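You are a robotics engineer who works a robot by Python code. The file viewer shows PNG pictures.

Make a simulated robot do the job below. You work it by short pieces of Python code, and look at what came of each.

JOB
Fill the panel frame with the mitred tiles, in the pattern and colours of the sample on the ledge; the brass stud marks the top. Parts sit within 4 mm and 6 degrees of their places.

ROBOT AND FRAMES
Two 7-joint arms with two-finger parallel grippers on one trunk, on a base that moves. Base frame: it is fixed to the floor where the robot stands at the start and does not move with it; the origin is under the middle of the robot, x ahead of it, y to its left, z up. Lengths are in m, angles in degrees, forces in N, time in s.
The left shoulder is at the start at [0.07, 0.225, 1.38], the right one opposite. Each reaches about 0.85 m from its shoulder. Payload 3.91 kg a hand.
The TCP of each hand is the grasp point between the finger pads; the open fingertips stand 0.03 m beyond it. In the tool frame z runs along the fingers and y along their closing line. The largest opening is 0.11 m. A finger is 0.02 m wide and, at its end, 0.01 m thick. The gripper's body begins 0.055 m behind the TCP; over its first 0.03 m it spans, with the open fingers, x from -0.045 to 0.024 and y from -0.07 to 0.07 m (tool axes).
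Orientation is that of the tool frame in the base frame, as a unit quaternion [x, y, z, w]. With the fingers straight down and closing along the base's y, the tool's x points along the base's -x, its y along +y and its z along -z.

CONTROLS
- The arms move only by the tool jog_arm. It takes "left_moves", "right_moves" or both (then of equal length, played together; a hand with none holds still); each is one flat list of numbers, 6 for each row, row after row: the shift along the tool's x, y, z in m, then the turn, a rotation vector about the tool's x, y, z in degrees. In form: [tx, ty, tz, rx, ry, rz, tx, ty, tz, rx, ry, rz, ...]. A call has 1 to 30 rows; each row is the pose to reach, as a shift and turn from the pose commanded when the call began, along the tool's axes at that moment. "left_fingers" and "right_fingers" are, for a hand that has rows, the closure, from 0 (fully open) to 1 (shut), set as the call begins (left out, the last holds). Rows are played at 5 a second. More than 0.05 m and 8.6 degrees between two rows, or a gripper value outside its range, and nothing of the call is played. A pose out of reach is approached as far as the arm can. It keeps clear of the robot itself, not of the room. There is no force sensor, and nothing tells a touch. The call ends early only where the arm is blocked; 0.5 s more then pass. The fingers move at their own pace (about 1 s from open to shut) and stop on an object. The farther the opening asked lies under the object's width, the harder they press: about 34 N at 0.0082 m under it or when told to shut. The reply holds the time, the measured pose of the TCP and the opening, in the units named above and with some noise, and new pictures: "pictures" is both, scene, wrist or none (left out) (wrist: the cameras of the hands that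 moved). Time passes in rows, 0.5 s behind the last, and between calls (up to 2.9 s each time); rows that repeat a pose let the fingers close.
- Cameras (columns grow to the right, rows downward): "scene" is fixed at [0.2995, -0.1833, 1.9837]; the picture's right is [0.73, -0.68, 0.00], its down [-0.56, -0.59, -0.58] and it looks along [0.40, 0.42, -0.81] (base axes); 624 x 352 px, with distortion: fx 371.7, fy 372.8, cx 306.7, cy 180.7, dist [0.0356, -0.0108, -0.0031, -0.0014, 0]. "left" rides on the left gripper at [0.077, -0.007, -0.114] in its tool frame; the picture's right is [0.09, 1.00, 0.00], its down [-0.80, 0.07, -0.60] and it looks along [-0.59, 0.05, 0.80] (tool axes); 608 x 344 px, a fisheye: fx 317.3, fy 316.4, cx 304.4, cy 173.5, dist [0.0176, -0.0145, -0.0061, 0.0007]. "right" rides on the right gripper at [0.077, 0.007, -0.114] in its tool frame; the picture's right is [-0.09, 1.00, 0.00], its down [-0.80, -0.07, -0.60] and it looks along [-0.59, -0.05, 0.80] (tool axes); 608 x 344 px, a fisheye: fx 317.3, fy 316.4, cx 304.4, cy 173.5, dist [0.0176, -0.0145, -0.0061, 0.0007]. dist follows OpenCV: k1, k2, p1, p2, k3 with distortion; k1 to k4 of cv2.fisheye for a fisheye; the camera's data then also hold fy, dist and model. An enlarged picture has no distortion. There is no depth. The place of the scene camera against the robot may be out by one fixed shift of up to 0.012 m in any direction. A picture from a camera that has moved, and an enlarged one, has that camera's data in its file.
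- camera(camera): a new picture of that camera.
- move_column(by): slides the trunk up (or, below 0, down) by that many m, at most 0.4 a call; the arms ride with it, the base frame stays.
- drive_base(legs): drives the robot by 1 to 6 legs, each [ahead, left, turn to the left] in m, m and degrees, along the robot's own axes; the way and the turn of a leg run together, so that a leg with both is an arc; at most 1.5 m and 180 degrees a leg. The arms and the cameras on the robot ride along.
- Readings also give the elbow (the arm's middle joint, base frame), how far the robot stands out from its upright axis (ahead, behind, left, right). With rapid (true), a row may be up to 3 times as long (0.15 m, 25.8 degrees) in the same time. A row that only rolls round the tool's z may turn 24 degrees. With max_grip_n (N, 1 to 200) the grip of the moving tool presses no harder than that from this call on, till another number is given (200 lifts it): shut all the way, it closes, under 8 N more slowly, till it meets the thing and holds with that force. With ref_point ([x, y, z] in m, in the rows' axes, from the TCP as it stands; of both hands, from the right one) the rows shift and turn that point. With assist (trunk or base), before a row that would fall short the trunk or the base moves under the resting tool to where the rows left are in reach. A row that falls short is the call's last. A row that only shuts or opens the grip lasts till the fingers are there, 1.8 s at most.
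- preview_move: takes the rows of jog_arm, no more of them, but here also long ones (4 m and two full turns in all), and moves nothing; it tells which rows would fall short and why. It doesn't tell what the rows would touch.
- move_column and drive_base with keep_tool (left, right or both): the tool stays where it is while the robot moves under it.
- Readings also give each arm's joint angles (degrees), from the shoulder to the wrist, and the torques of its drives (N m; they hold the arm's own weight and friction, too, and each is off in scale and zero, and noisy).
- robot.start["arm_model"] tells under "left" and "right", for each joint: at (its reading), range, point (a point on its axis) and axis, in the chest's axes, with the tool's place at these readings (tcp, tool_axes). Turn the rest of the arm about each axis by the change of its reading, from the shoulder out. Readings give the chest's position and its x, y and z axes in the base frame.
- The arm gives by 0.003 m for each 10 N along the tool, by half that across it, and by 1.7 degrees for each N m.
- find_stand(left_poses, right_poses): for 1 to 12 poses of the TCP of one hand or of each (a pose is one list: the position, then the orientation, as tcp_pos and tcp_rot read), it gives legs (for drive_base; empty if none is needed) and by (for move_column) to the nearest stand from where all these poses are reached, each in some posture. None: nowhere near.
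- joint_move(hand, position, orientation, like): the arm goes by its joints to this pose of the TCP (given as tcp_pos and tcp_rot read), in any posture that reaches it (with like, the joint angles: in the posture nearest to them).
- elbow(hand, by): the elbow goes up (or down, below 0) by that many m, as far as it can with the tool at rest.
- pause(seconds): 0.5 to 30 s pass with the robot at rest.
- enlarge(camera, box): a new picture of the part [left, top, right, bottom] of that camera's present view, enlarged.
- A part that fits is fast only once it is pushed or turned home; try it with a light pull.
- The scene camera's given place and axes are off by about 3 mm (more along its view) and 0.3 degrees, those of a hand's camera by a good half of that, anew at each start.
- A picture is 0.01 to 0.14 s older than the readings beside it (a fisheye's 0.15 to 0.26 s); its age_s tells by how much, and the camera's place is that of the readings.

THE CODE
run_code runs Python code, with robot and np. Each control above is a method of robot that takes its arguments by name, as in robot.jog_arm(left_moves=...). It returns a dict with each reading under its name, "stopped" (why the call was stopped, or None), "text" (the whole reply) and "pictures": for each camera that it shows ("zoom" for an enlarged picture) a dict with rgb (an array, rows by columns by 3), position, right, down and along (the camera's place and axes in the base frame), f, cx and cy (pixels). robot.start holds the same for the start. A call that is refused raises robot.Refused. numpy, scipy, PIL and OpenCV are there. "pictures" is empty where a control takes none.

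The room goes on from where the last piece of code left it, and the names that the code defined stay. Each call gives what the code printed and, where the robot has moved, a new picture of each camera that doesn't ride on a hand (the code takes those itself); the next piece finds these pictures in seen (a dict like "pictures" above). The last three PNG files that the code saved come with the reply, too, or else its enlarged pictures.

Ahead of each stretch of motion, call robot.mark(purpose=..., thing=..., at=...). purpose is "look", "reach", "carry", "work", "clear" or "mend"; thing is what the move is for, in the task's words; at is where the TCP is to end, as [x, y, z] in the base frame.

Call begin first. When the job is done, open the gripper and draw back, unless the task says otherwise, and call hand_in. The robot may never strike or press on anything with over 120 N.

Request:
begin()

```text
The code runs in /workdir/runs/start0.
t: 0.0
left_tcp_pos: [0.4857, 0.3561, 1.2029]
left_tcp_rot: [0.0, 1.0, -0.001, -0.001]
left_grip_width: 0.1097
left_joint angles: [-34.2, 133.9, 26.2, 100.4, -66.3, 31.2, 130.2]
left_joint torques: [14.88, 7.29, 6.61, -3.36, -0.02, -0.03, -0.15]
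left_elbow: [0.2043, 0.4351, 1.5477]
right_tcp_pos: [0.3723, -0.0535, 1.1169]
right_tcp_rot: [-0.001, 1.0, -0.001, -0.001]
right_grip_width: 0.11
right_joint angles: [120.6, 19.0, -120.6, 120.7, -58.8, 15.1, -171.9]
right_joint torques: [14.48, 2.37, 4.49, -1.73, 0.02, 0.08, 0.1]
right_elbow: [0.3269, -0.3057, 1.5217]
trunk travel left (down, up): [-0.875, 0.065]
robot x, y, heading: [-0.002, 0.0027, -0.2]
stands out: [0.537, 0.265, 0.517, 0.375]
chest position: [0.0049, 0.0023, 1.3803]
chest axes: [[1.0, 0.0, -0.0039], [0.0, 1.0, -0.0012], [0.0039, 0.0012, 1.0]]
at 0 s; pictures: scene
```

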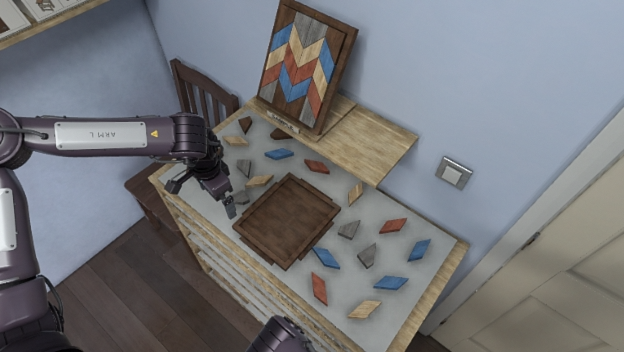

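```python
import numpy as np, cv2, json
from PIL import Image
print(robot.start.keys())
for k,v in robot.start.items():
    if k not in('pictures','text'): print(k, v)
p=robot.start['pictures']['scene']
print({k:v for k,v in p.items() if k!='rgb'})
Z={}
Z['sample']=robot.enlarge(camera='scene',box=[240,0,380,145])
Z['frame']=robot.enlarge(camera='scene',box=[200,100,380,280])
Z['right']=robot.enlarge(camera='scene',box=[290,170,460,340])
print(Z['sample']['text'])
print({k:v for k,v in Z['sample']['pictures']['zoom'].items() if k!='rgb'}, Z['sample']['pictures']['zoom']['rgb'].shape)
```

```text
dict_keys(['stopped', 'text', 't', 'left_tcp_pos', 'left_tcp_rot', 'left_grip_width', 'left_joint angles', 'left_joint torques', 'left_elbow', 'right_tcp_pos', 'right_tcp_rot', 'right_grip_width', 'right_joint angles', 'right_joint torques', 'right_elbow', 'trunk travel left (down, up)', 'robot x, y, heading', 'stands out', 'chest position', 'chest axes', 'pictures', 'arm_model'])
stopped None
t 0.0
left_tcp_pos [0.4857, 0.3561, 1.2029]
left_tcp_rot [0.0, 1.0, -0.001, -0.001]
left_grip_width 0.1097
left_joint angles [-34.2, 133.9, 26.2, 100.4, -66.3, 31.2, 130.2]
left_joint torques [14.88, 7.29, 6.61, -3.36, -0.02, -0.03, -0.15]
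left_elbow [0.2043, 0.4351, 1.5477]
right_tcp_pos [0.3723, -0.0535, 1.1169]
right_tcp_rot [-0.001, 1.0, -0.001, -0.001]
right_grip_width 0.11
right_joint angles [120.6, 19.0, -120.6, 120.7, -58.8, 15.1, -171.9]
right_joint torques [14.48, 2.37, 4.49, -1.73, 0.02, 0.08, 0.1]
right_elbow [0.3269, -0.3057, 1.5217]
trunk travel left (down, up) [-0.875, 0.065]
robot x, y, heading [-0.002, 0.0027, -0.2]
stands out [0.537, 0.265, 0.517, 0.375]
chest position [0.0049, 0.0023, 1.3803]
chest axes [[1.0, 0.0, -0.0039], [0.0, 1.0, -0.0012], [0.0039, 0.0012, 1.0]]
arm_model {'left': {'at': [-34.21, 133.9, 26.21, 100.45, -66.31, 31.22, 130.19], 'range': [[-66.0, 170.0], [-23.0, 147.0], [-147.0, 147.0], [2.0, 144.0], [-84.0, 84.0], [-115.0, 115.0], [-172.0, 172.0]], 'point': [[0.0645, 0.1533, 0.0006], [0.0645, 0.2233, 0.0007], [0.0994, 0.2881, 0.0525], [0.1993, 0.4332, 0.1687], [0.4486, 0.3232, 0.0827], [0.4741, 0.353, 0.0188], [0.4745, 0.3531, -0.0362]], 'axis': [[0.0, -1.0, -0.0012], [0.8292, 0.0007, -0.559], [-0.3876, -0.7199, -0.5758], [0.0049, 0.623, -0.7822], [-0.5483, -0.6524, -0.5231], [-0.7638, 0.6455, -0.0044], [-0.0069, -0.0014, 1.0]], 'slides': [False, False, False, False, False, False, False], 'tcp': [0.4754, 0.3533, -0.1712], 'tool_axes': [[-1.0, 0.0002, -0.0069], [0.0002, 1.0, 0.0014], [0.0069, 0.0014, -1.0]]}, 'right': {'at': [120.61, 18.99, -120.59, 120.73, -58.8, 15.07, -171.89], 'range': [[-66.0, 170.0], [-23.0, 147.0], [-147.0, 147.0], [2.0, 144.0], [-84.0, 84.0], [-115.0, 115.0], [-172.0, 172.0]], 'point': [[0.0645, -0.1567, 0.0003], [0.0645, -0.2267, 0.0002], [0.1376, -0.256, 0.0438], [0.3182, -0.3082, 0.1396], [0.3418, -0.0585, 0.0028], [0.3616, -0.0557, -0.0695], [0.362, -0.0556, -0.1245]], 'axis': [[0.0, -1.0, -0.0012], [0.5125, 0.0011, -0.8587], [0.8119, -0.326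, 0.4842], [-0.299, 0.4801, 0.8246], [0.9541, 0.1359, 0.2669], [-0.1411, 0.99, 0.0005], [0.007, 0.0015, -1.0]], 'slides': [False, False, False, False, False, False, False], 'tcp': [0.363, -0.0554, -0.2595], 'tool_axes': [[-1.0, 0.0, -0.007], [0.0, 1.0, 0.0015], [0.007, 0.0015, -1.0]]}}
{'position': array([ 0.2995, -0.1833,  1.9837]), 'right': array([ 0.7296, -0.6839,  0.    ]), 'down': array([-0.5568, -0.5941, -0.5806]), 'along': array([ 0.397 ,  0.4236, -0.8142]), 'f': 371.7, 'cx': 306.7, 'cy': 180.7, 'fy': 372.8, 'dist': array([ 0.0356, -0.0108, -0.0031, -0.0014,  0.    ]), 'model': 'radial', 'age_s': 0.07}
2.46 times; it has an f, cx and cy of its own
{'position': array([ 0.2995, -0.1833,  1.9837]), 'right': array([ 0.7296, -0.6839,  0.    ]), 'down': array([-0.5568, -0.5941, -0.5806]), 'along': array([ 0.397 ,  0.4236, -0.8142]), 'f': 913.2, 'cx': 303.7, 'cy': 437.2, 'age_s': 0.07} (350, 624, 3)
at 0 s; pictures: 002_zoom.png, 003_zoom.png, 004_zoom.png
```

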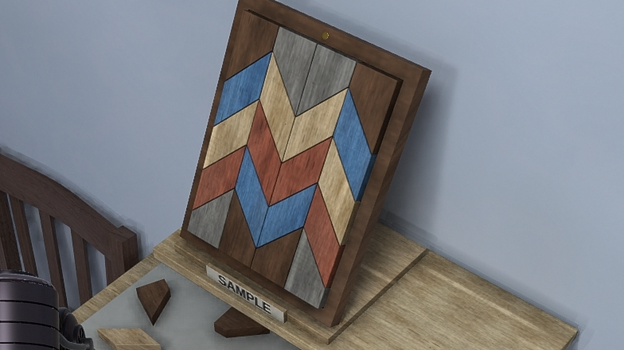

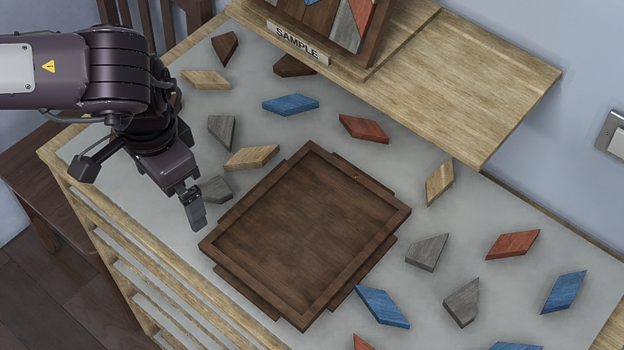

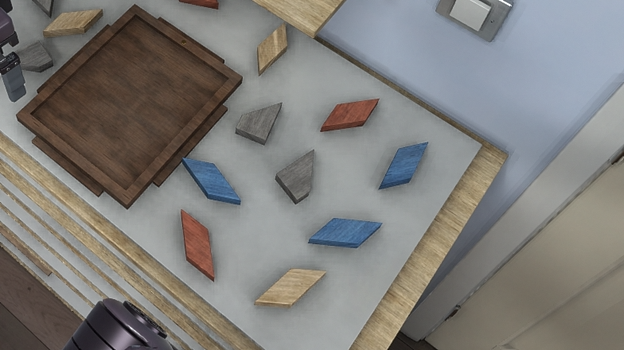

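```python
def save(p,name,scale=1):
    im=Image.fromarray(p['rgb'])
    if scale!=1: im=im.resize((int(im.width*scale),int(im.height*scale)),Image.LANCZOS)
    im.save(name)
L0=robot.camera(camera='left')['pictures']['left']
R0=robot.camera(camera='right')['pictures']['right']
for p in (L0,R0): print({k:v for k,v in p.items() if k!='rgb'})
save(L0,'L0.png',2); save(R0,'R0.png',2)
S0=robot.camera(camera='scene')['pictures']['scene']
save(S0,'S0.png',2)
```

```text
{'position': array([0.4086, 0.3497, 1.3167]), 'right': array([-0.088 ,  0.9961, -0.0011]), 'down': array([0.8008, 0.0714, 0.5948]), 'along': array([ 0.5924,  0.0514, -0.8039]), 'f': 317.3, 'cx': 304.4, 'cy': 173.5, 'fy': 316.4, 'dist': array([ 0.0176, -0.0145, -0.0061,  0.0007]), 'model': 'fisheye', 'age_s': 0.221}
{'position': array([ 0.2959, -0.0458,  1.2321]), 'right': array([ 8.740e-02,  9.962e-01, -9.000e-04]), 'down': array([ 0.8024, -0.0698,  0.5928]), 'along': array([ 0.5904, -0.0525, -0.8054]), 'f': 317.3, 'cx': 304.4, 'cy': 173.5, 'fy': 316.4, 'dist': array([ 0.0176, -0.0145, -0.0061,  0.0007]), 'model': 'fisheye', 'age_s': 0.218}
at 0 s; pictures: L0.png, R0.png, S0.png
```

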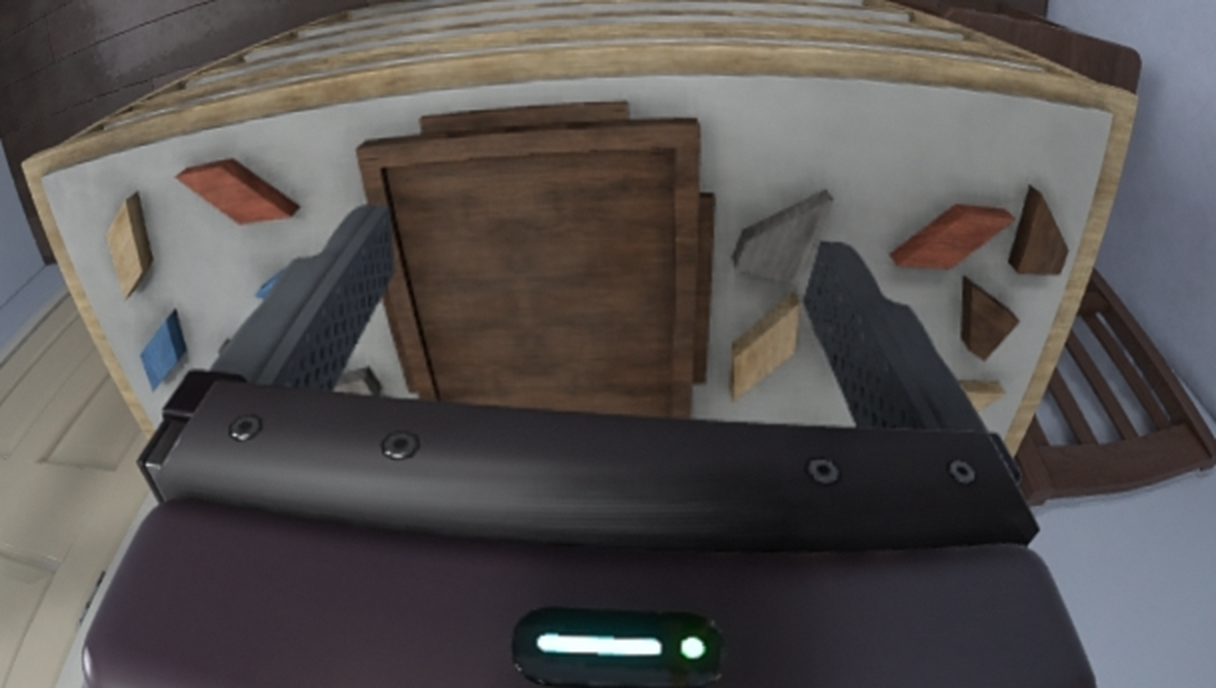

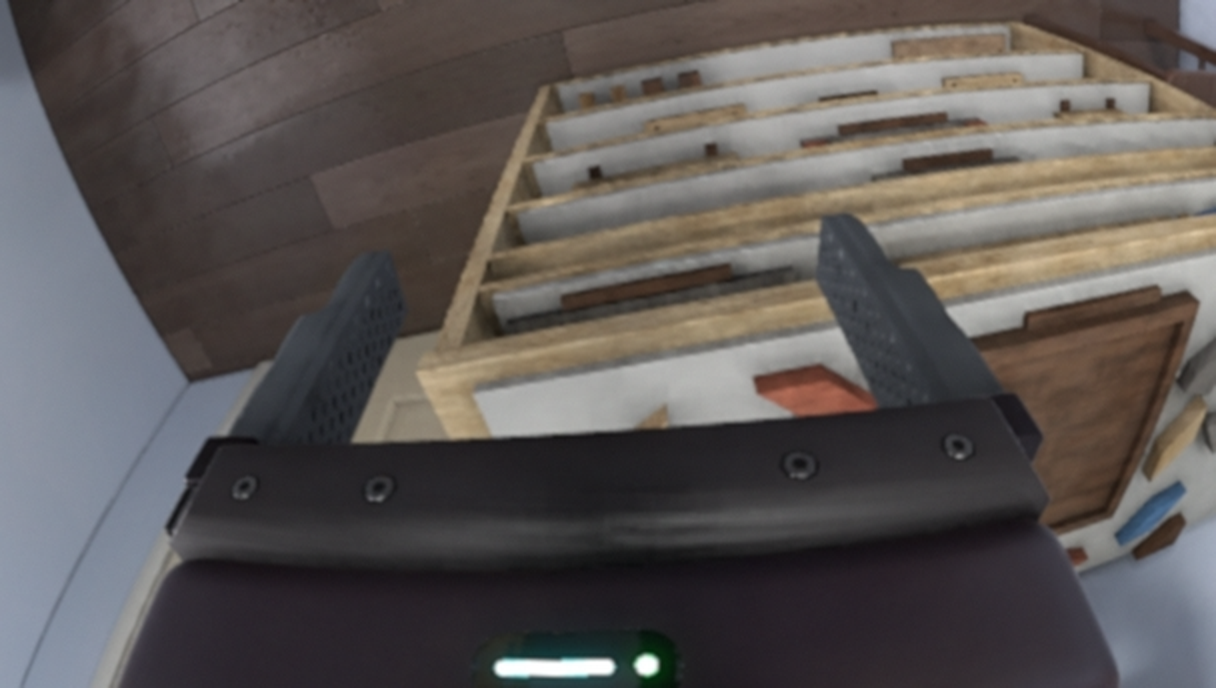

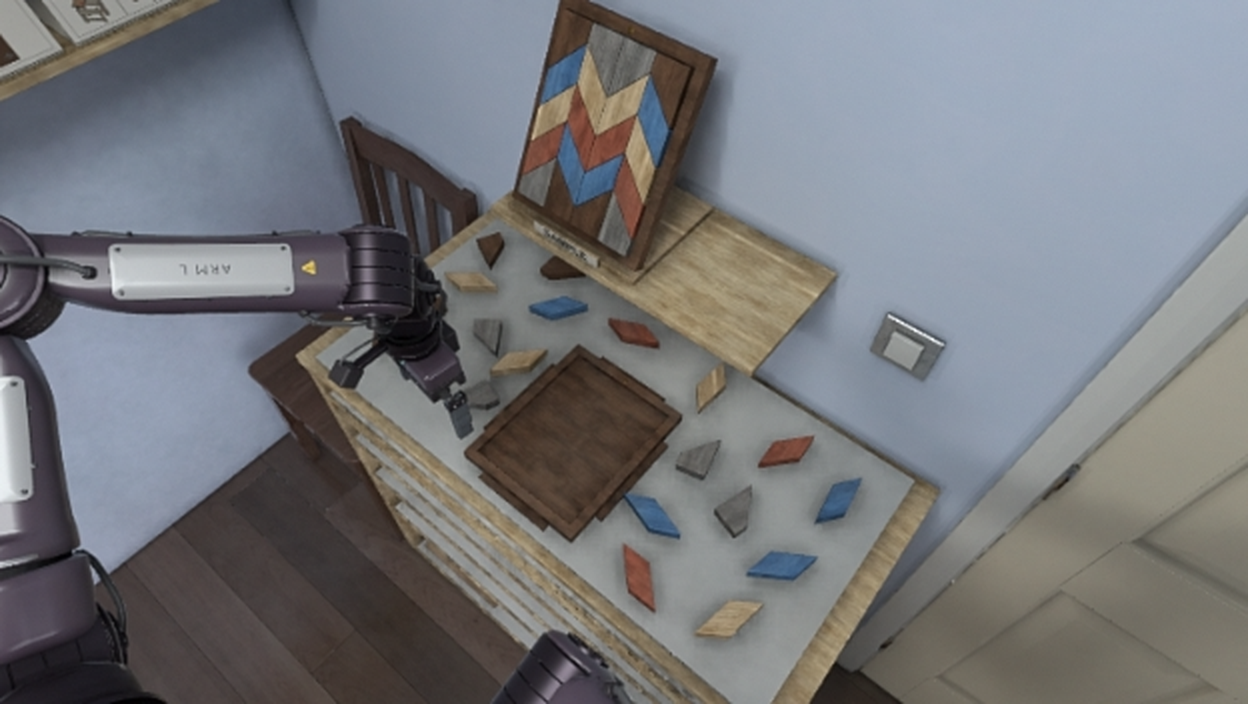

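```python
def zoom(cam,box):
    r=robot.enlarge(camera=cam,box=box)
    return r['pictures']['zoom']
zs1=zoom('scene',[250,0,365,70])
zs2=zoom('scene',[245,70,360,140])
zf=zoom('scene',[225,165,350,275])
for p in (zs1,zs2,zf): print(p['f'],p['cx'],p['cy'],p['rgb'].shape)
save(zs1,'a.png',2);save(zs2,'b.png',2);save(zf,'c.png',2)
```

```text
1903.4 307.3 911.5 (350, 624, 3)
1878.8 332.8 554.4 (350, 624, 3)
1187.5 372.8 49.8 (350, 624, 3)
at 0 s; pictures: a.png, b.png, c.png
```

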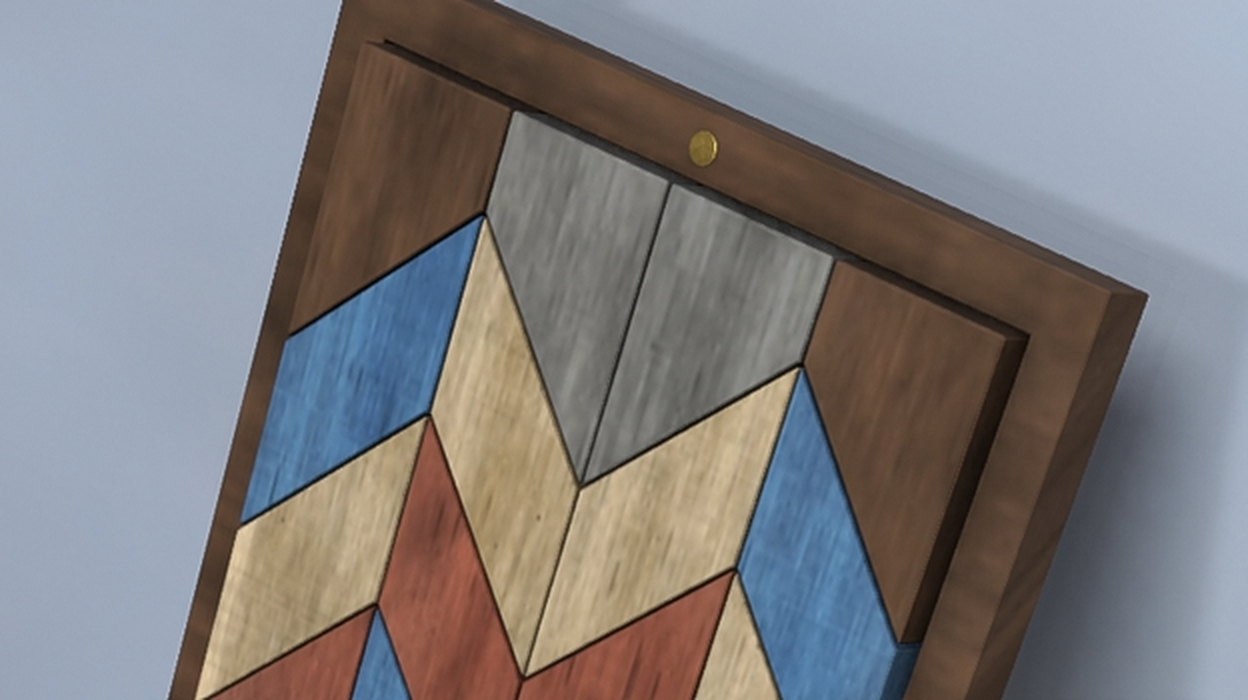

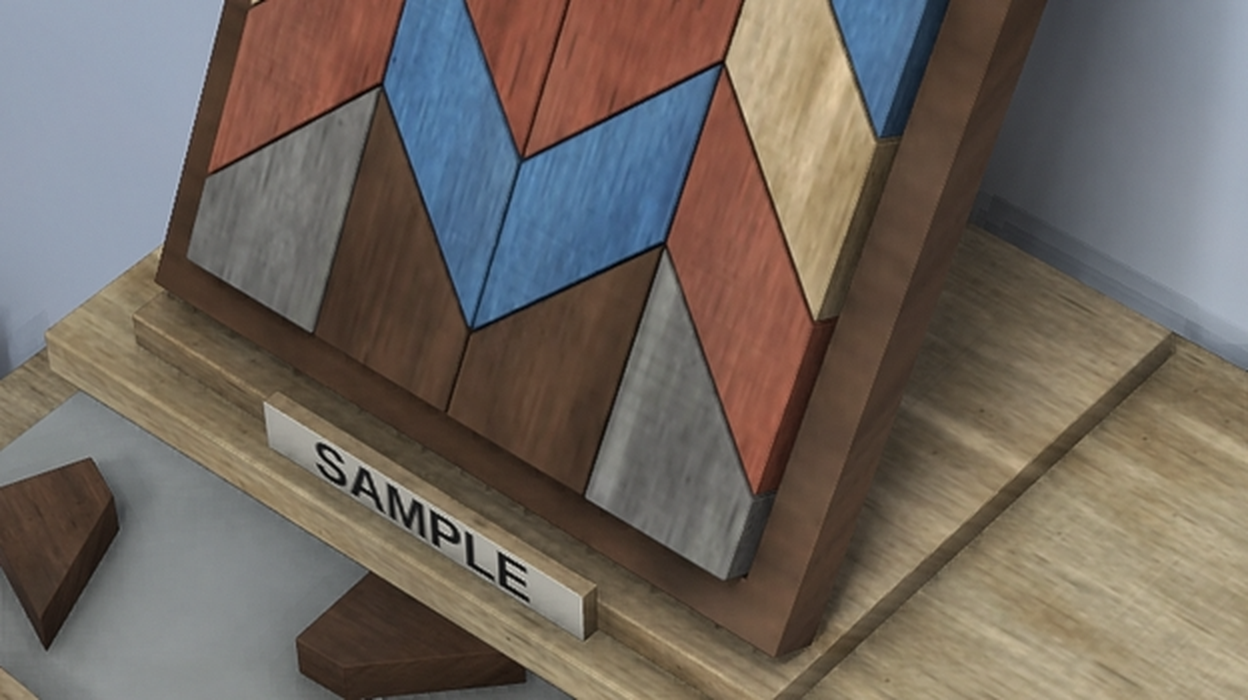

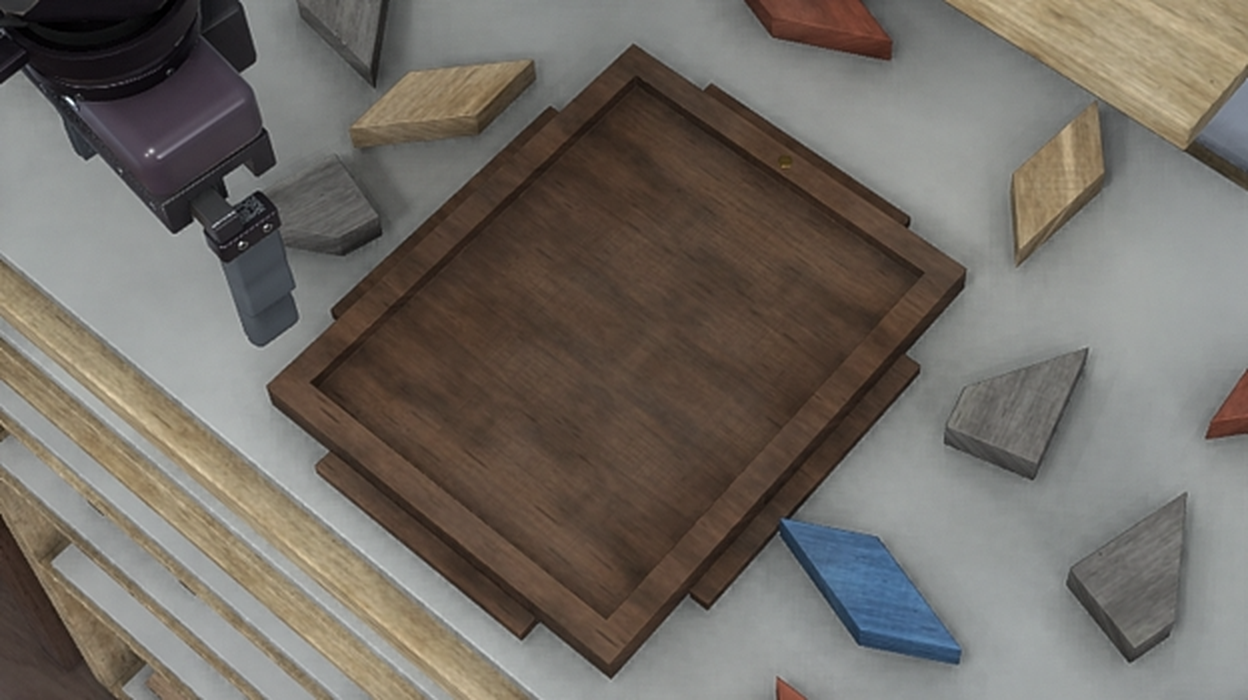

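```python
def ray(p,uv):
    uv=np.atleast_2d(np.array(uv,float))
    f=p['f'];fy=p.get('fy',f)
    K=np.array([[f,0,p['cx']],[0,fy,p['cy']],[0,0,1]])
    m=p.get('model')
    if m=='fisheye':
        n=cv2.fisheye.undistortPoints(uv.reshape(-1,1,2),K,np.array(p['dist'],float)).reshape(-1,2)
    elif m=='radial':
        n=cv2.undistortPoints(uv.reshape(-1,1,2),K,np.array(p['dist'],float)).reshape(-1,2)
    else:
        n=np.c_[(uv[:,0]-p['cx'])/f,(uv[:,1]-p['cy'])/fy]
    d=n[:,:1]*p['right']+n[:,1:]*p['down']+p['along']
    return d/np.linalg.norm(d,axis=1,keepdims=True)
def onz(p,uv,z):
    d=ray(p,uv);o=np.array(p['position'])
    return o+d*((z-o[2])/d[:,2:])
def proj(p,P):
    P=np.atleast_2d(np.array(P,float))-p['position']
    c=np.c_[P@p['right'],P@p['down'],P@p['along']]
    f=p['f'];fy=p.get('fy',f);m=p.get('model')
    x=c[:,0]/c[:,2];y=c[:,1]/c[:,2]
    if m=='fisheye':
        r=np.hypot(c[:,0],c[:,1]);th=np.arctan2(r,c[:,2]);k=p['dist']
        td=th*(1+k[0]*th**2+k[1]*th**4+k[2]*th**6+k[3]*th**8)
        x=td*c[:,0]/np.maximum(r,1e-12);y=td*c[:,1]/np.maximum(r,1e-12)
    elif m=='radial':
        k1,k2,p1,p2,k3=p['dist'];r2=x*x+y*y;g=1+k1*r2+k2*r2**2+k3*r2**3
        x,y=x*g+2*p1*x*y+p2*(r2+2*x*x),y*g+p1*(r2+2*y*y)+2*p2*x*y
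    return np.c_[f*x+p['cx'],fy*y+p['cy']]
def tri(obs):
    A=np.zeros((3,3));b=np.zeros(3);rs=[]
    for p,uv in obs:
        d=ray(p,uv)[0];M=np.eye(3)-np.outer(d,d);A+=M;b+=M@p['position'];rs.append((M,np.array(p['position'])))
    X=np.linalg.solve(A,b)
    return X,[np.linalg.norm(M@(X-o)) for M,o in rs]
zl1=zoom('left',[165,35,375,150])
zl2=zoom('left',[350,60,560,210])
for p in (zl1,zl2): print({k:v for k,v in p.items() if k!='rgb'},p['rgb'].shape)
save(zl1,'a.png',2);save(zl2,'b.png',2)
```

```text
{'position': array([0.4086, 0.3497, 1.3167]), 'right': array([-0.088 ,  0.9961, -0.0011]), 'down': array([0.8008, 0.0714, 0.5948]), 'along': array([ 0.5924,  0.0514, -0.8039]), 'f': 816.9, 'cx': 410.7, 'cy': 539.0, 'age_s': 0.221} (608, 608, 3)
{'position': array([0.4086, 0.3497, 1.3167]), 'right': array([-0.088 ,  0.9961, -0.0011]), 'down': array([0.8008, 0.0714, 0.5948]), 'along': array([ 0.5924,  0.0514, -0.8039]), 'f': 633.8, 'cx': -92.2, 'cy': 412.4, 'age_s': 0.221} (608, 608, 3)
at 0 s; pictures: a.png, b.png
```

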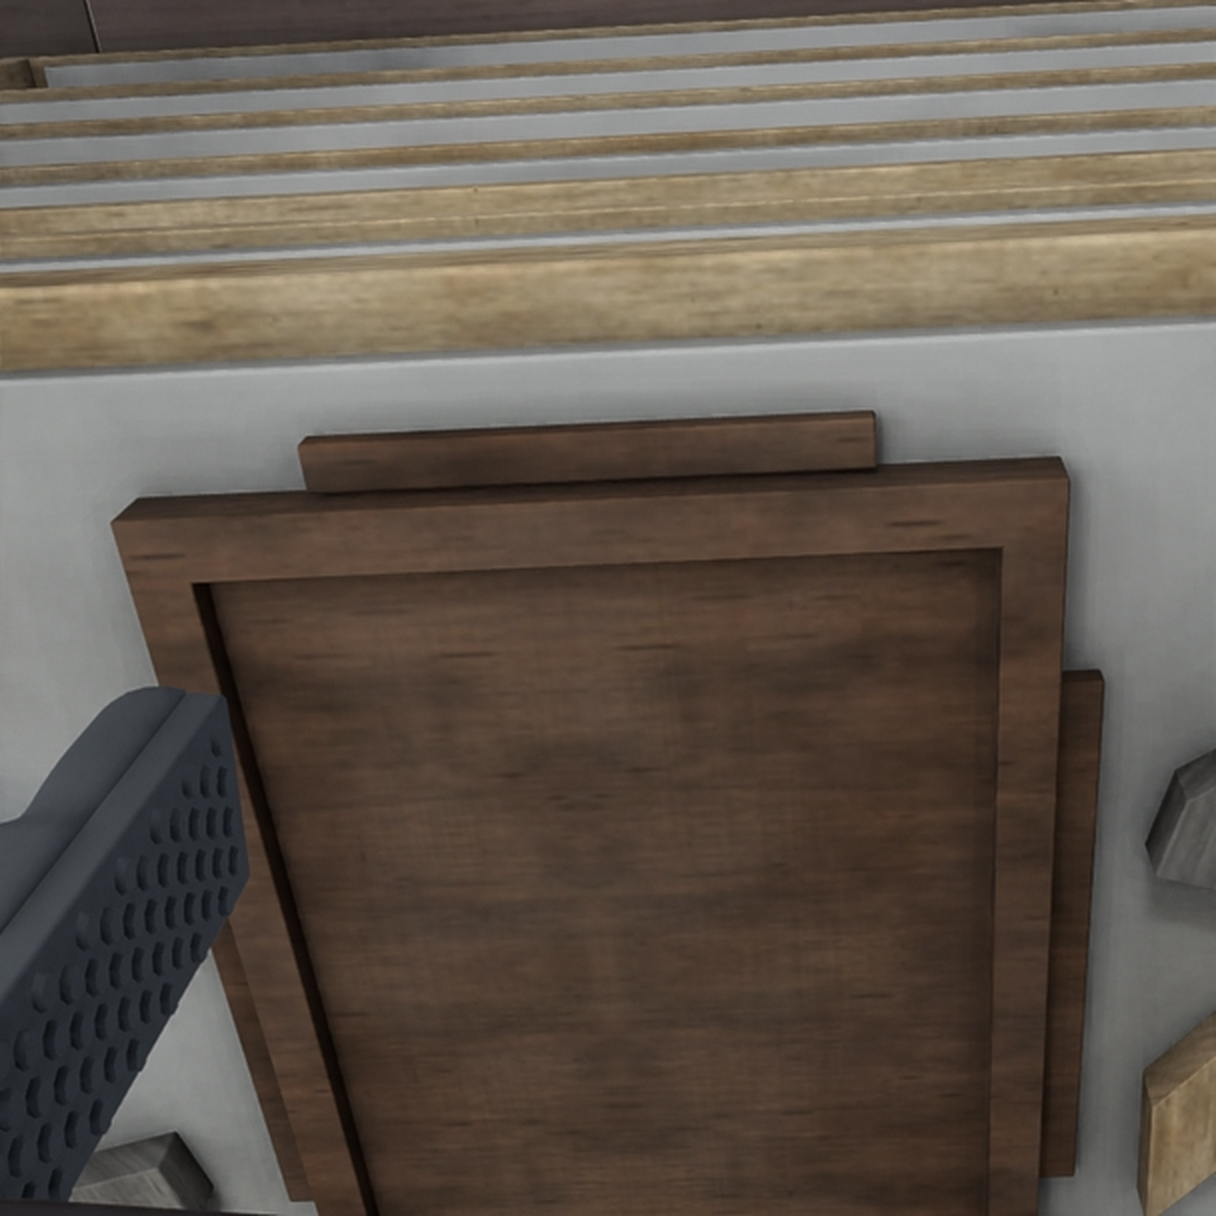

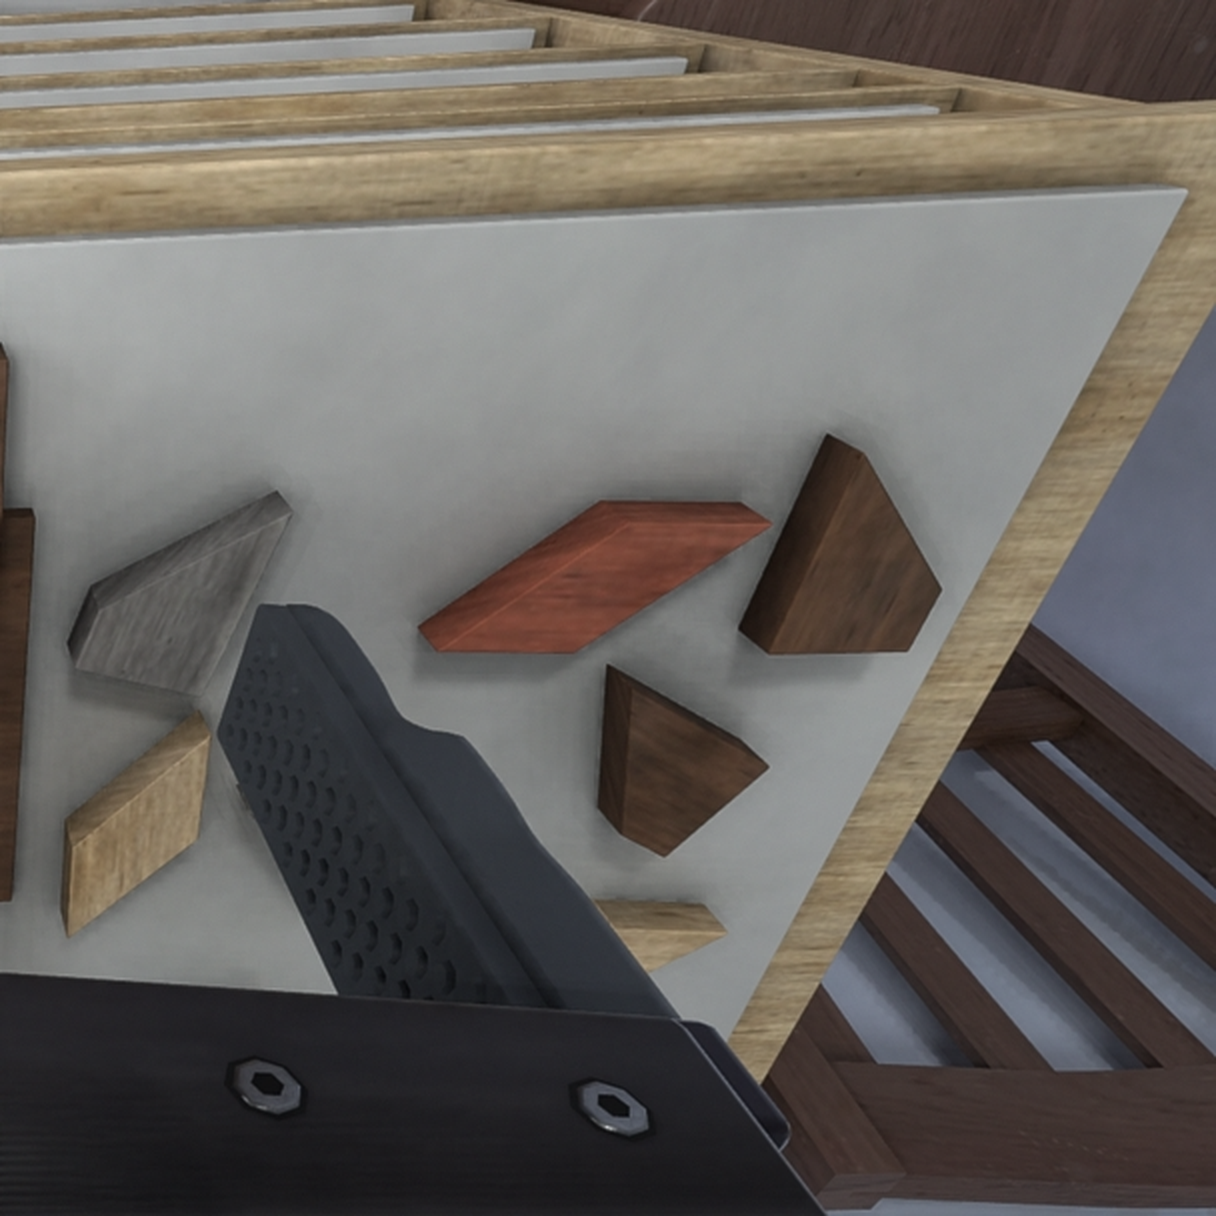

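```python
def D(x,y,s=2): return ((x+0.5)/s-0.5,(y+0.5)/s-0.5)
np.set_printoptions(precision=4,suppress=True,linewidth=160)
for n,a,b in [('NL out',(268,388),(1069,478)),('NR out',(611,657),(111,522)),('NL in',(312,383),(1002,547)),('NR in',(606,618),(192,583)),('NR bottom',(613,677),(137,498))]:
    print(n,*tri([(zf,D(*a)),(zl1,D(*b))]))
for n,a,b in [('cream tip near',(351,127),(210,738)),('cream tip far',(533,59),(68,936))]:
    print(n,*tri([(zf,D(*a)),(zl2,D(*b))]))
```

```text
NL out [0.5269 0.4232 0.8879] [np.float64(0.001116281497876205), np.float64(0.0011162814978762452)]
NR out [0.5549 0.1835 0.9052] [np.float64(0.00011186397354496788), np.float64(0.00011186397354493656)]
NL in [0.5448 0.4082 0.8911] [np.float64(0.0012443129334366407), np.float64(0.0012443129334363786)]
NR in [0.5679 0.2009 0.9039] [np.float64(0.0014978537701522234), np.float64(0.001497853770152235)]
NR bottom [0.5547 0.1826 0.8838] [np.float64(0.0009049955999781422), np.float64(0.0009049955999779498)]
cream tip near [0.659  0.5235 0.8963] [np.float64(0.003758857896645406), np.float64(0.0037588578966455165)]
cream tip far [0.7616 0.4877 0.9007] [np.float64(0.0038403932735716836), np.float64(0.0038403932735713415)]
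at 0 s; pictures: none, as the robot has not moved
```

```python
zr1=zoom('right',[470,125,608,290])
zr2=zoom('right',[200,150,460,230])
for p in (zr1,zr2): print({k:v for k,v in p.items() if k!='rgb'},p['rgb'].shape)
zl3=zoom('left',[10,60,180,210])
save(zr1,'a.png',2);save(zr2,'b.png',2);save(zl3,'c.png',2)
```

```text
{'position': array([ 0.2959, -0.0458,  1.2321]), 'right': array([ 0.0874,  0.9962, -0.0009]), 'down': array([ 0.8024, -0.0698,  0.5928]), 'along': array([ 0.5904, -0.0525, -0.8054]), 'f': 622.6, 'cx': -358.1, 'cy': 189.8, 'age_s': 0.218} (608, 608, 3)
{'position': array([ 0.2959, -0.0458,  1.2321]), 'right': array([ 0.0874,  0.9962, -0.0009]), 'down': array([ 0.8024, -0.0698,  0.5928]), 'along': array([ 0.5904, -0.0525, -0.8054]), 'f': 689.1, 'cx': 237.2, 'cy': 264.2, 'age_s': 0.218} (608, 608, 3)
at 0 s; pictures: a.png, b.png, c.png
```

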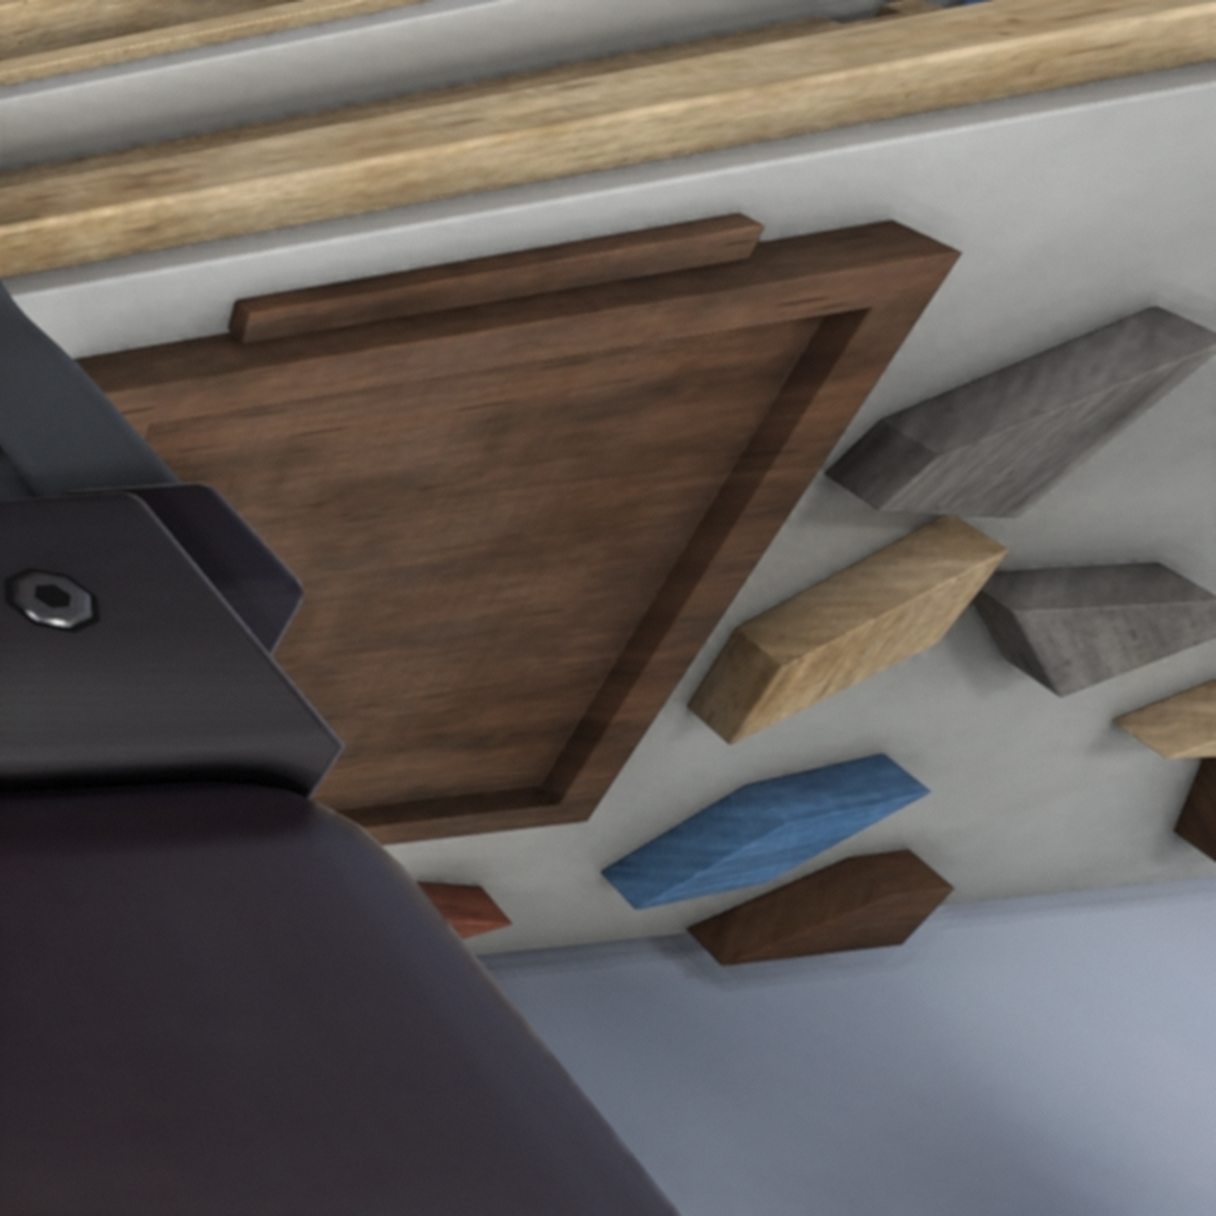

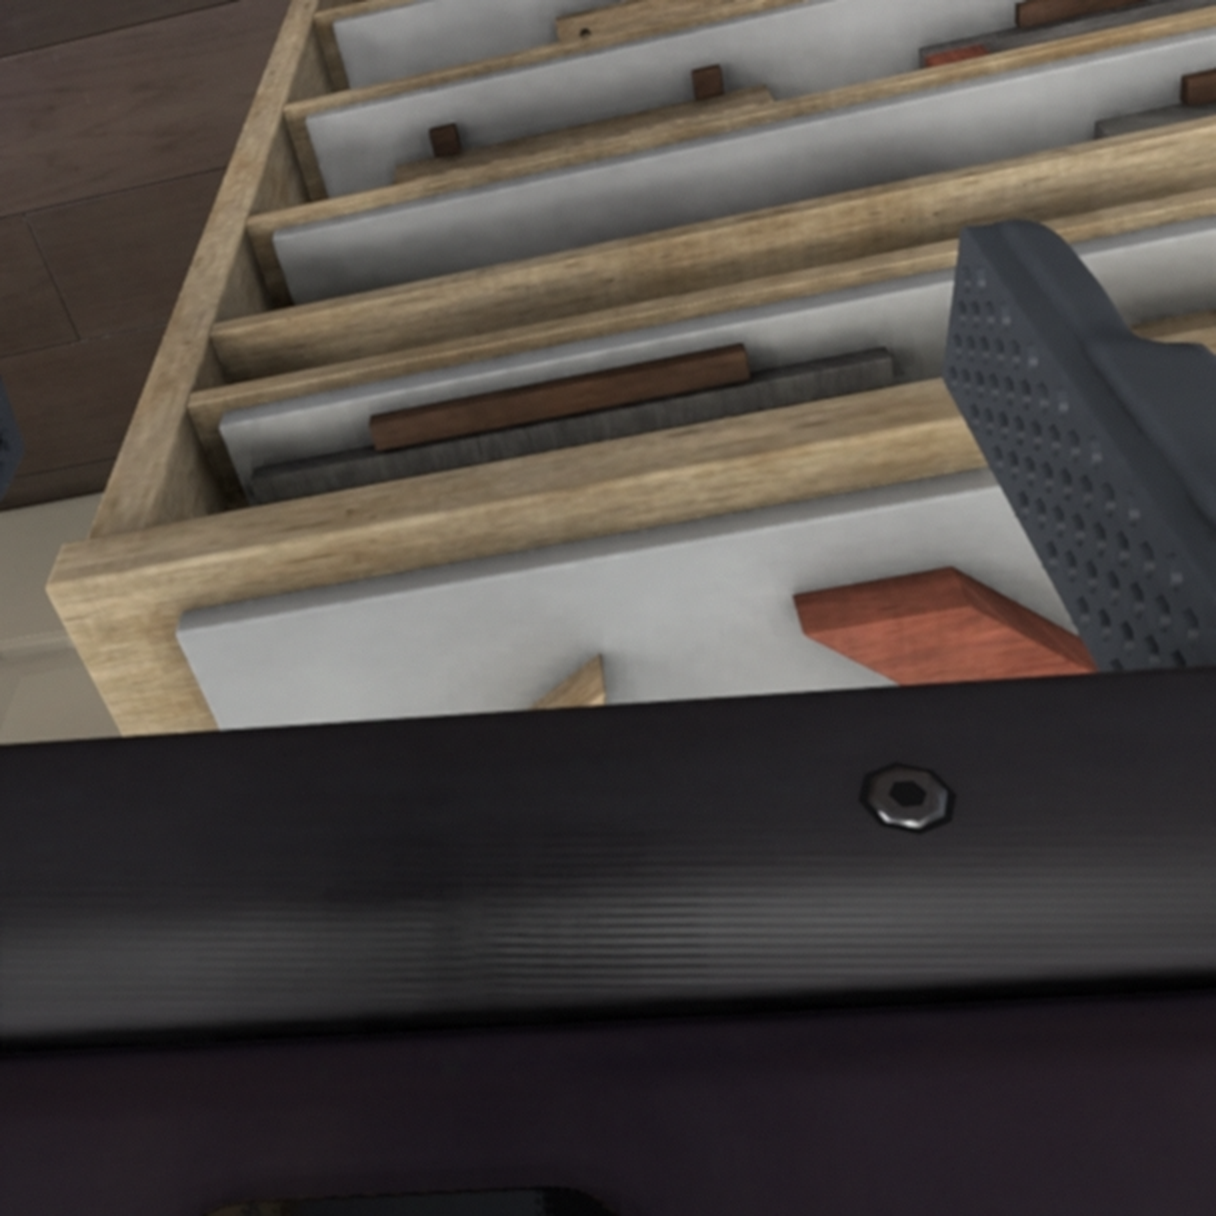

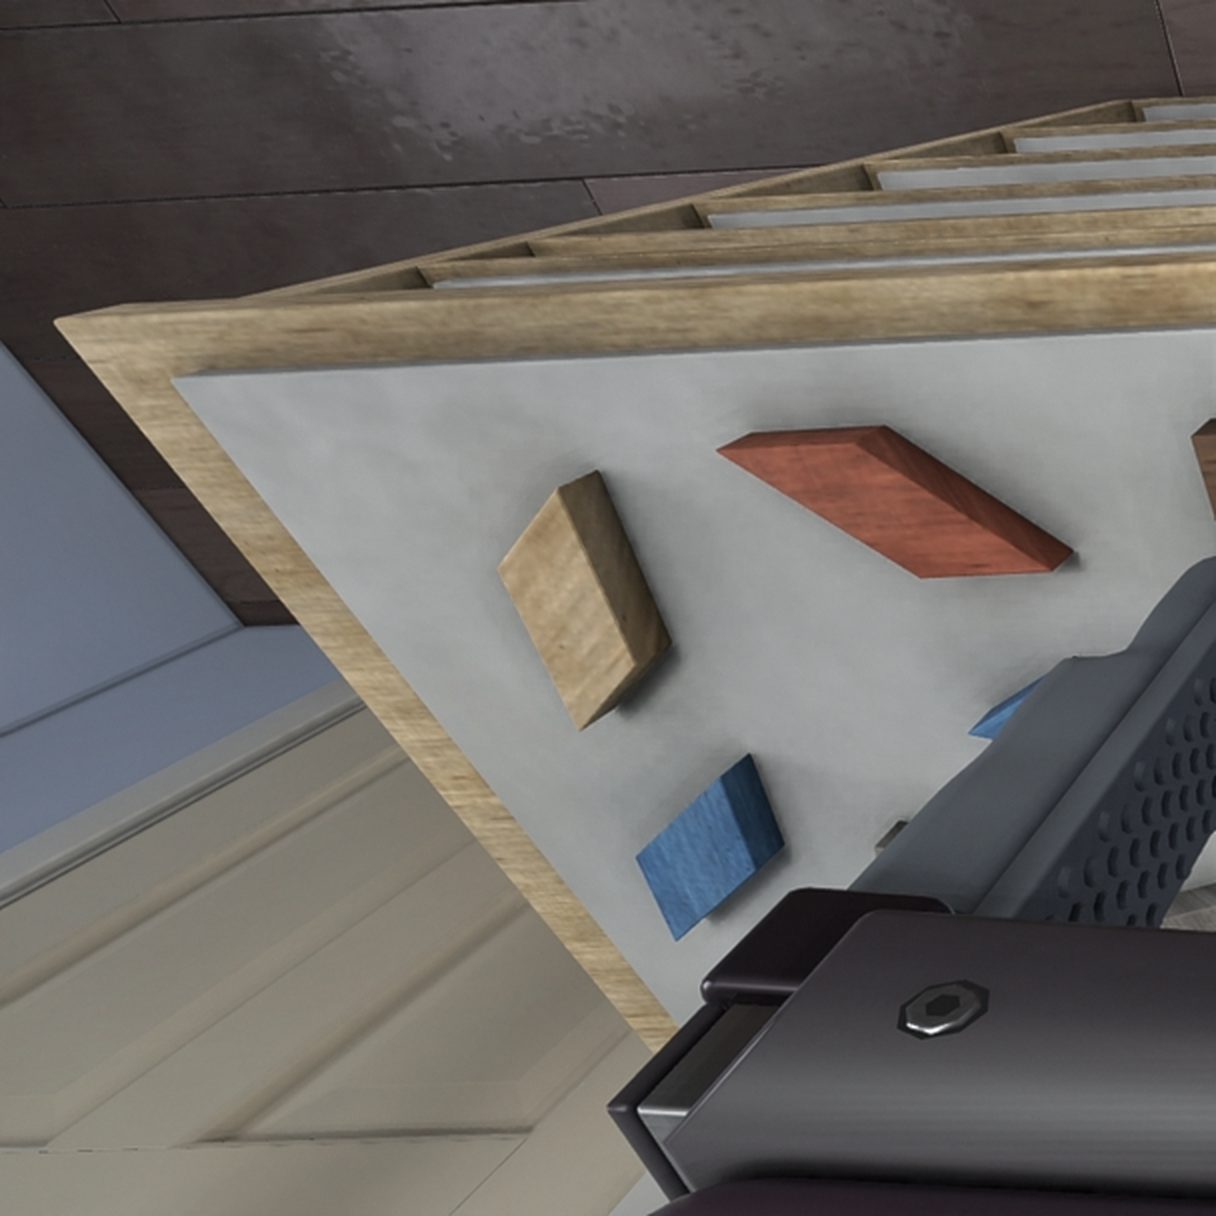

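```python
from scipy.optimize import least_squares
from scipy.spatial.transform import Rotation as Rot
def adj(p,d):
    q=dict(p);R=Rot.from_rotvec(d[3:6]).as_matrix()
    q['position']=np.array(p['position'])+d[:3]
    for k in('right','down','along'): q[k]=R@p[k]
    return q
zs3=zoom('scene',[295,255,440,335])
save(zs3,'a.png',2)
pts={
'NLo':('r',[('s',zf,(268,388)),('l',zl1,(1069,478)),('r',zr1,(961,253))]),
'NLob':('m',[('l',zl1,(1060,457)),('r',zr1,(892,220))]),
'NRo':('r',[('s',zf,(611,657)),('l',zl1,(111,522))]),
'NRob':('m',[('s',zf,(613,677)),('l',zl1,(137,498))]),
'NLi':('r',[('s',zf,(312,383)),('l',zl1,(1002,547)),('r',zr1,(872,308))]),
'NRi':('r',[('s',zf,(606,618)),('l',zl1,(192,583)),('r',zr1,(150,427))]),
'FLo':('r',[('s',zf,(634,44)),('r',zr1,(589,820))]),
'FLi':('r',[('s',zf,(636,77)),('r',zr1,(559,803))]),
'FRo':('r',[('s',zf,(966,270))]),
'FRi':('r',[('s',zf,(924,271))]),
'matNR':('m',[('l',zl3,(173,378)),('r',zr2,(177,632))]),
'tabNR':('b',[('l',zl3,(55,321)),('r',zr2,(48,585))]),
'c1':('t',[('l',zl2,(210,738)),('r',zr1,(1007,551)),('s',zf,(351,127))]),
'c2':('t',[('l',zl2,(68,936)),('r',zr1,(731,743)),('s',zf,(533,59))]),
'c1b':('m',[('l',zl2,(198,710)),('r',zr1,(952,516)),('s',zf,(355,147))]),
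'c2b':('m',[('r',zr1,(689,707)),('s',zf,(536,79))]),
'r1':('t',[('l',zl3,(717,450)),('r',zr2,(804,631)),('s',zf,(778,677))]),
'r1b':('m',[('l',zl3,(752,432)),('r',zr2,(794,596))]),
}
del pts['r1'][1][2]
names=list(pts);hs=['m','r','t','b']
def unpack(x):
    return {'s':x[0:6],'l':x[6:12],'r':x[12:18]},dict(zip(hs,x[18:22])),x[22:].reshape(-1,2)
def res(x):
    c,h,P=unpack(x);r=[]
    for n,xy in zip(names,P):
        for k,p,uv in pts[n][1]:
            r+=list((proj(adj(p,c[k]),[*xy,h[pts[n][0]]])[0]-D(*uv))/0.7)
    r+=list(c['s'][:3]/0.008)+list(c['s'][3:]/np.radians(.25))
    for k in 'lr': r+=list(c[k][:3]/0.0015)+list(c[k][3:]/np.radians(.15))
    # vertical pairs
    for a,b in(('NLo','NLob'),('NRo','NRob'),('c1','c1b'),('c2','c2b'),('r1','r1b')):
        r+=list((P[names.index(a)]-P[names.index(b)])/0.0002)
    return np.array(r)
x0=np.r_[np.zeros(18),[.89,.91,.91,.885],np.array([onz(pts[n][1][0][1],D(*pts[n][1][0][2]),.9)[0,:2] for n in names]).ravel()]
s=least_squares(res,x0,x_scale=0.001)
c,h,P=unpack(s.x);print(c,h);print(np.sqrt(np.mean(s.fun**2)))
PP=dict(zip(names,P));print(PP)
cov=np.linalg.inv(s.jac.T@s.jac);print(np.sqrt(np.diag(cov))[:22])
print(np.linalg.norm(PP['NLi']-PP['NRi']),np.linalg.norm(PP['FLi']-PP['FRi']),np.linalg.norm(PP['NLi']-PP['FLi']),np.linalg.norm(PP['NRi']-PP['FRi']),np.linalg.norm(PP['c1']-PP['c2']))
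print(s.fun)
CS=c['s'].copy()
```

```text
{'s': array([ 0.0044,  0.0046, -0.0016,  0.0043,  0.0012,  0.0055]), 'l': array([ 0.0002, -0.0001,  0.0008, -0.0034, -0.0008,  0.0006]), 'r': array([-0.0004, -0.0001, -0.0008, -0.0021,  0.0011, -0.0024])} {'m': np.float64(0.9010897007125693), 'r': np.float64(0.9200445556974649), 't': np.float64(0.9192171506795687), 'b': np.float64(0.8883612198377951)}
0.6600884412815468
{'NLo': array([0.52  , 0.4164]), 'NLob': array([0.5201, 0.4164]), 'NRo': array([0.5511, 0.1876]), 'NRob': array([0.5511, 0.1875]), 'NLi': array([0.5376, 0.4032]), 'NRi': array([0.5646, 0.205 ]), 'FLo': array([0.7979, 0.4538]), 'FLi': array([0.7841, 0.4354]), 'FRo': array([0.8282, 0.2235]), 'FRi': array([0.8117, 0.2381]), 'matNR': array([ 0.5692, -0.1652]), 'tabNR': array([ 0.557 , -0.2073]), 'c1': array([0.6484, 0.5162]), 'c2': array([0.7505, 0.4839]), 'c1b': array([0.6483, 0.5162]), 'c2b': array([0.7505, 0.4839]), 'r1': array([0.5703, 0.0265]), 'r1b': array([0.5703, 0.0265])}
[0.0037 0.0037 0.0049 0.0033 0.0033 0.0021 0.0012 0.0014 0.0012 0.0016 0.0022 0.0018 0.0012 0.0014 0.0012 0.0014 0.0016 0.0017 0.0023 0.0021 0.0022 0.0026]
0.20004012392125972 0.1992472496121206 0.2486268270863085 0.24930804075944107 0.1071303489839934
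[ 0.3079 -1.3669 -0.7629  0.5406  0.5326 -0.2998 -0.7139 -0.66    0.762   0.3929 -0.1589  2.5382  0.1582  0.508  -0.141  -0.5408  0.4015  0.1905  0.0325
 -0.6758 -0.3218  0.1471  0.084  -0.5183  1.4931 -0.8515  0.0154  0.3009  0.0756 -1.8844 -1.2464  0.1377 -0.4834  0.8404 -0.4092  0.1298 -0.1184  0.366
  0.      0.      0.      0.     -1.3583  0.2744  1.3494  0.3946  0.3881 -0.8847 -0.252   0.8667  0.68   -1.2622 -0.0768  0.3409  0.1381  0.3805  0.2204
  0.1834 -0.1967  0.6509 -0.1802  0.5994  1.0046  0.3831 -1.1212 -0.3674  0.4418 -0.4383 -0.0422 -0.037  -0.5281  0.0036  0.4636 -0.3953 -0.0824  0.9439
  0.5296  0.3677 -0.8538 -1.4245  0.5446  0.5777 -0.194   0.9744  0.2705  1.2493  0.1564 -0.0627  0.5453 -1.3001 -0.2872  0.2449 -0.2585 -0.0457 -0.5089
 -0.8181  0.438  -0.8994 -0.3989 -0.0695  0.2191  0.3825  0.3822 -0.0945 -0.1032  0.0703 -0.2598 -0.118 ]
at 0 s; pictures: a.png
```

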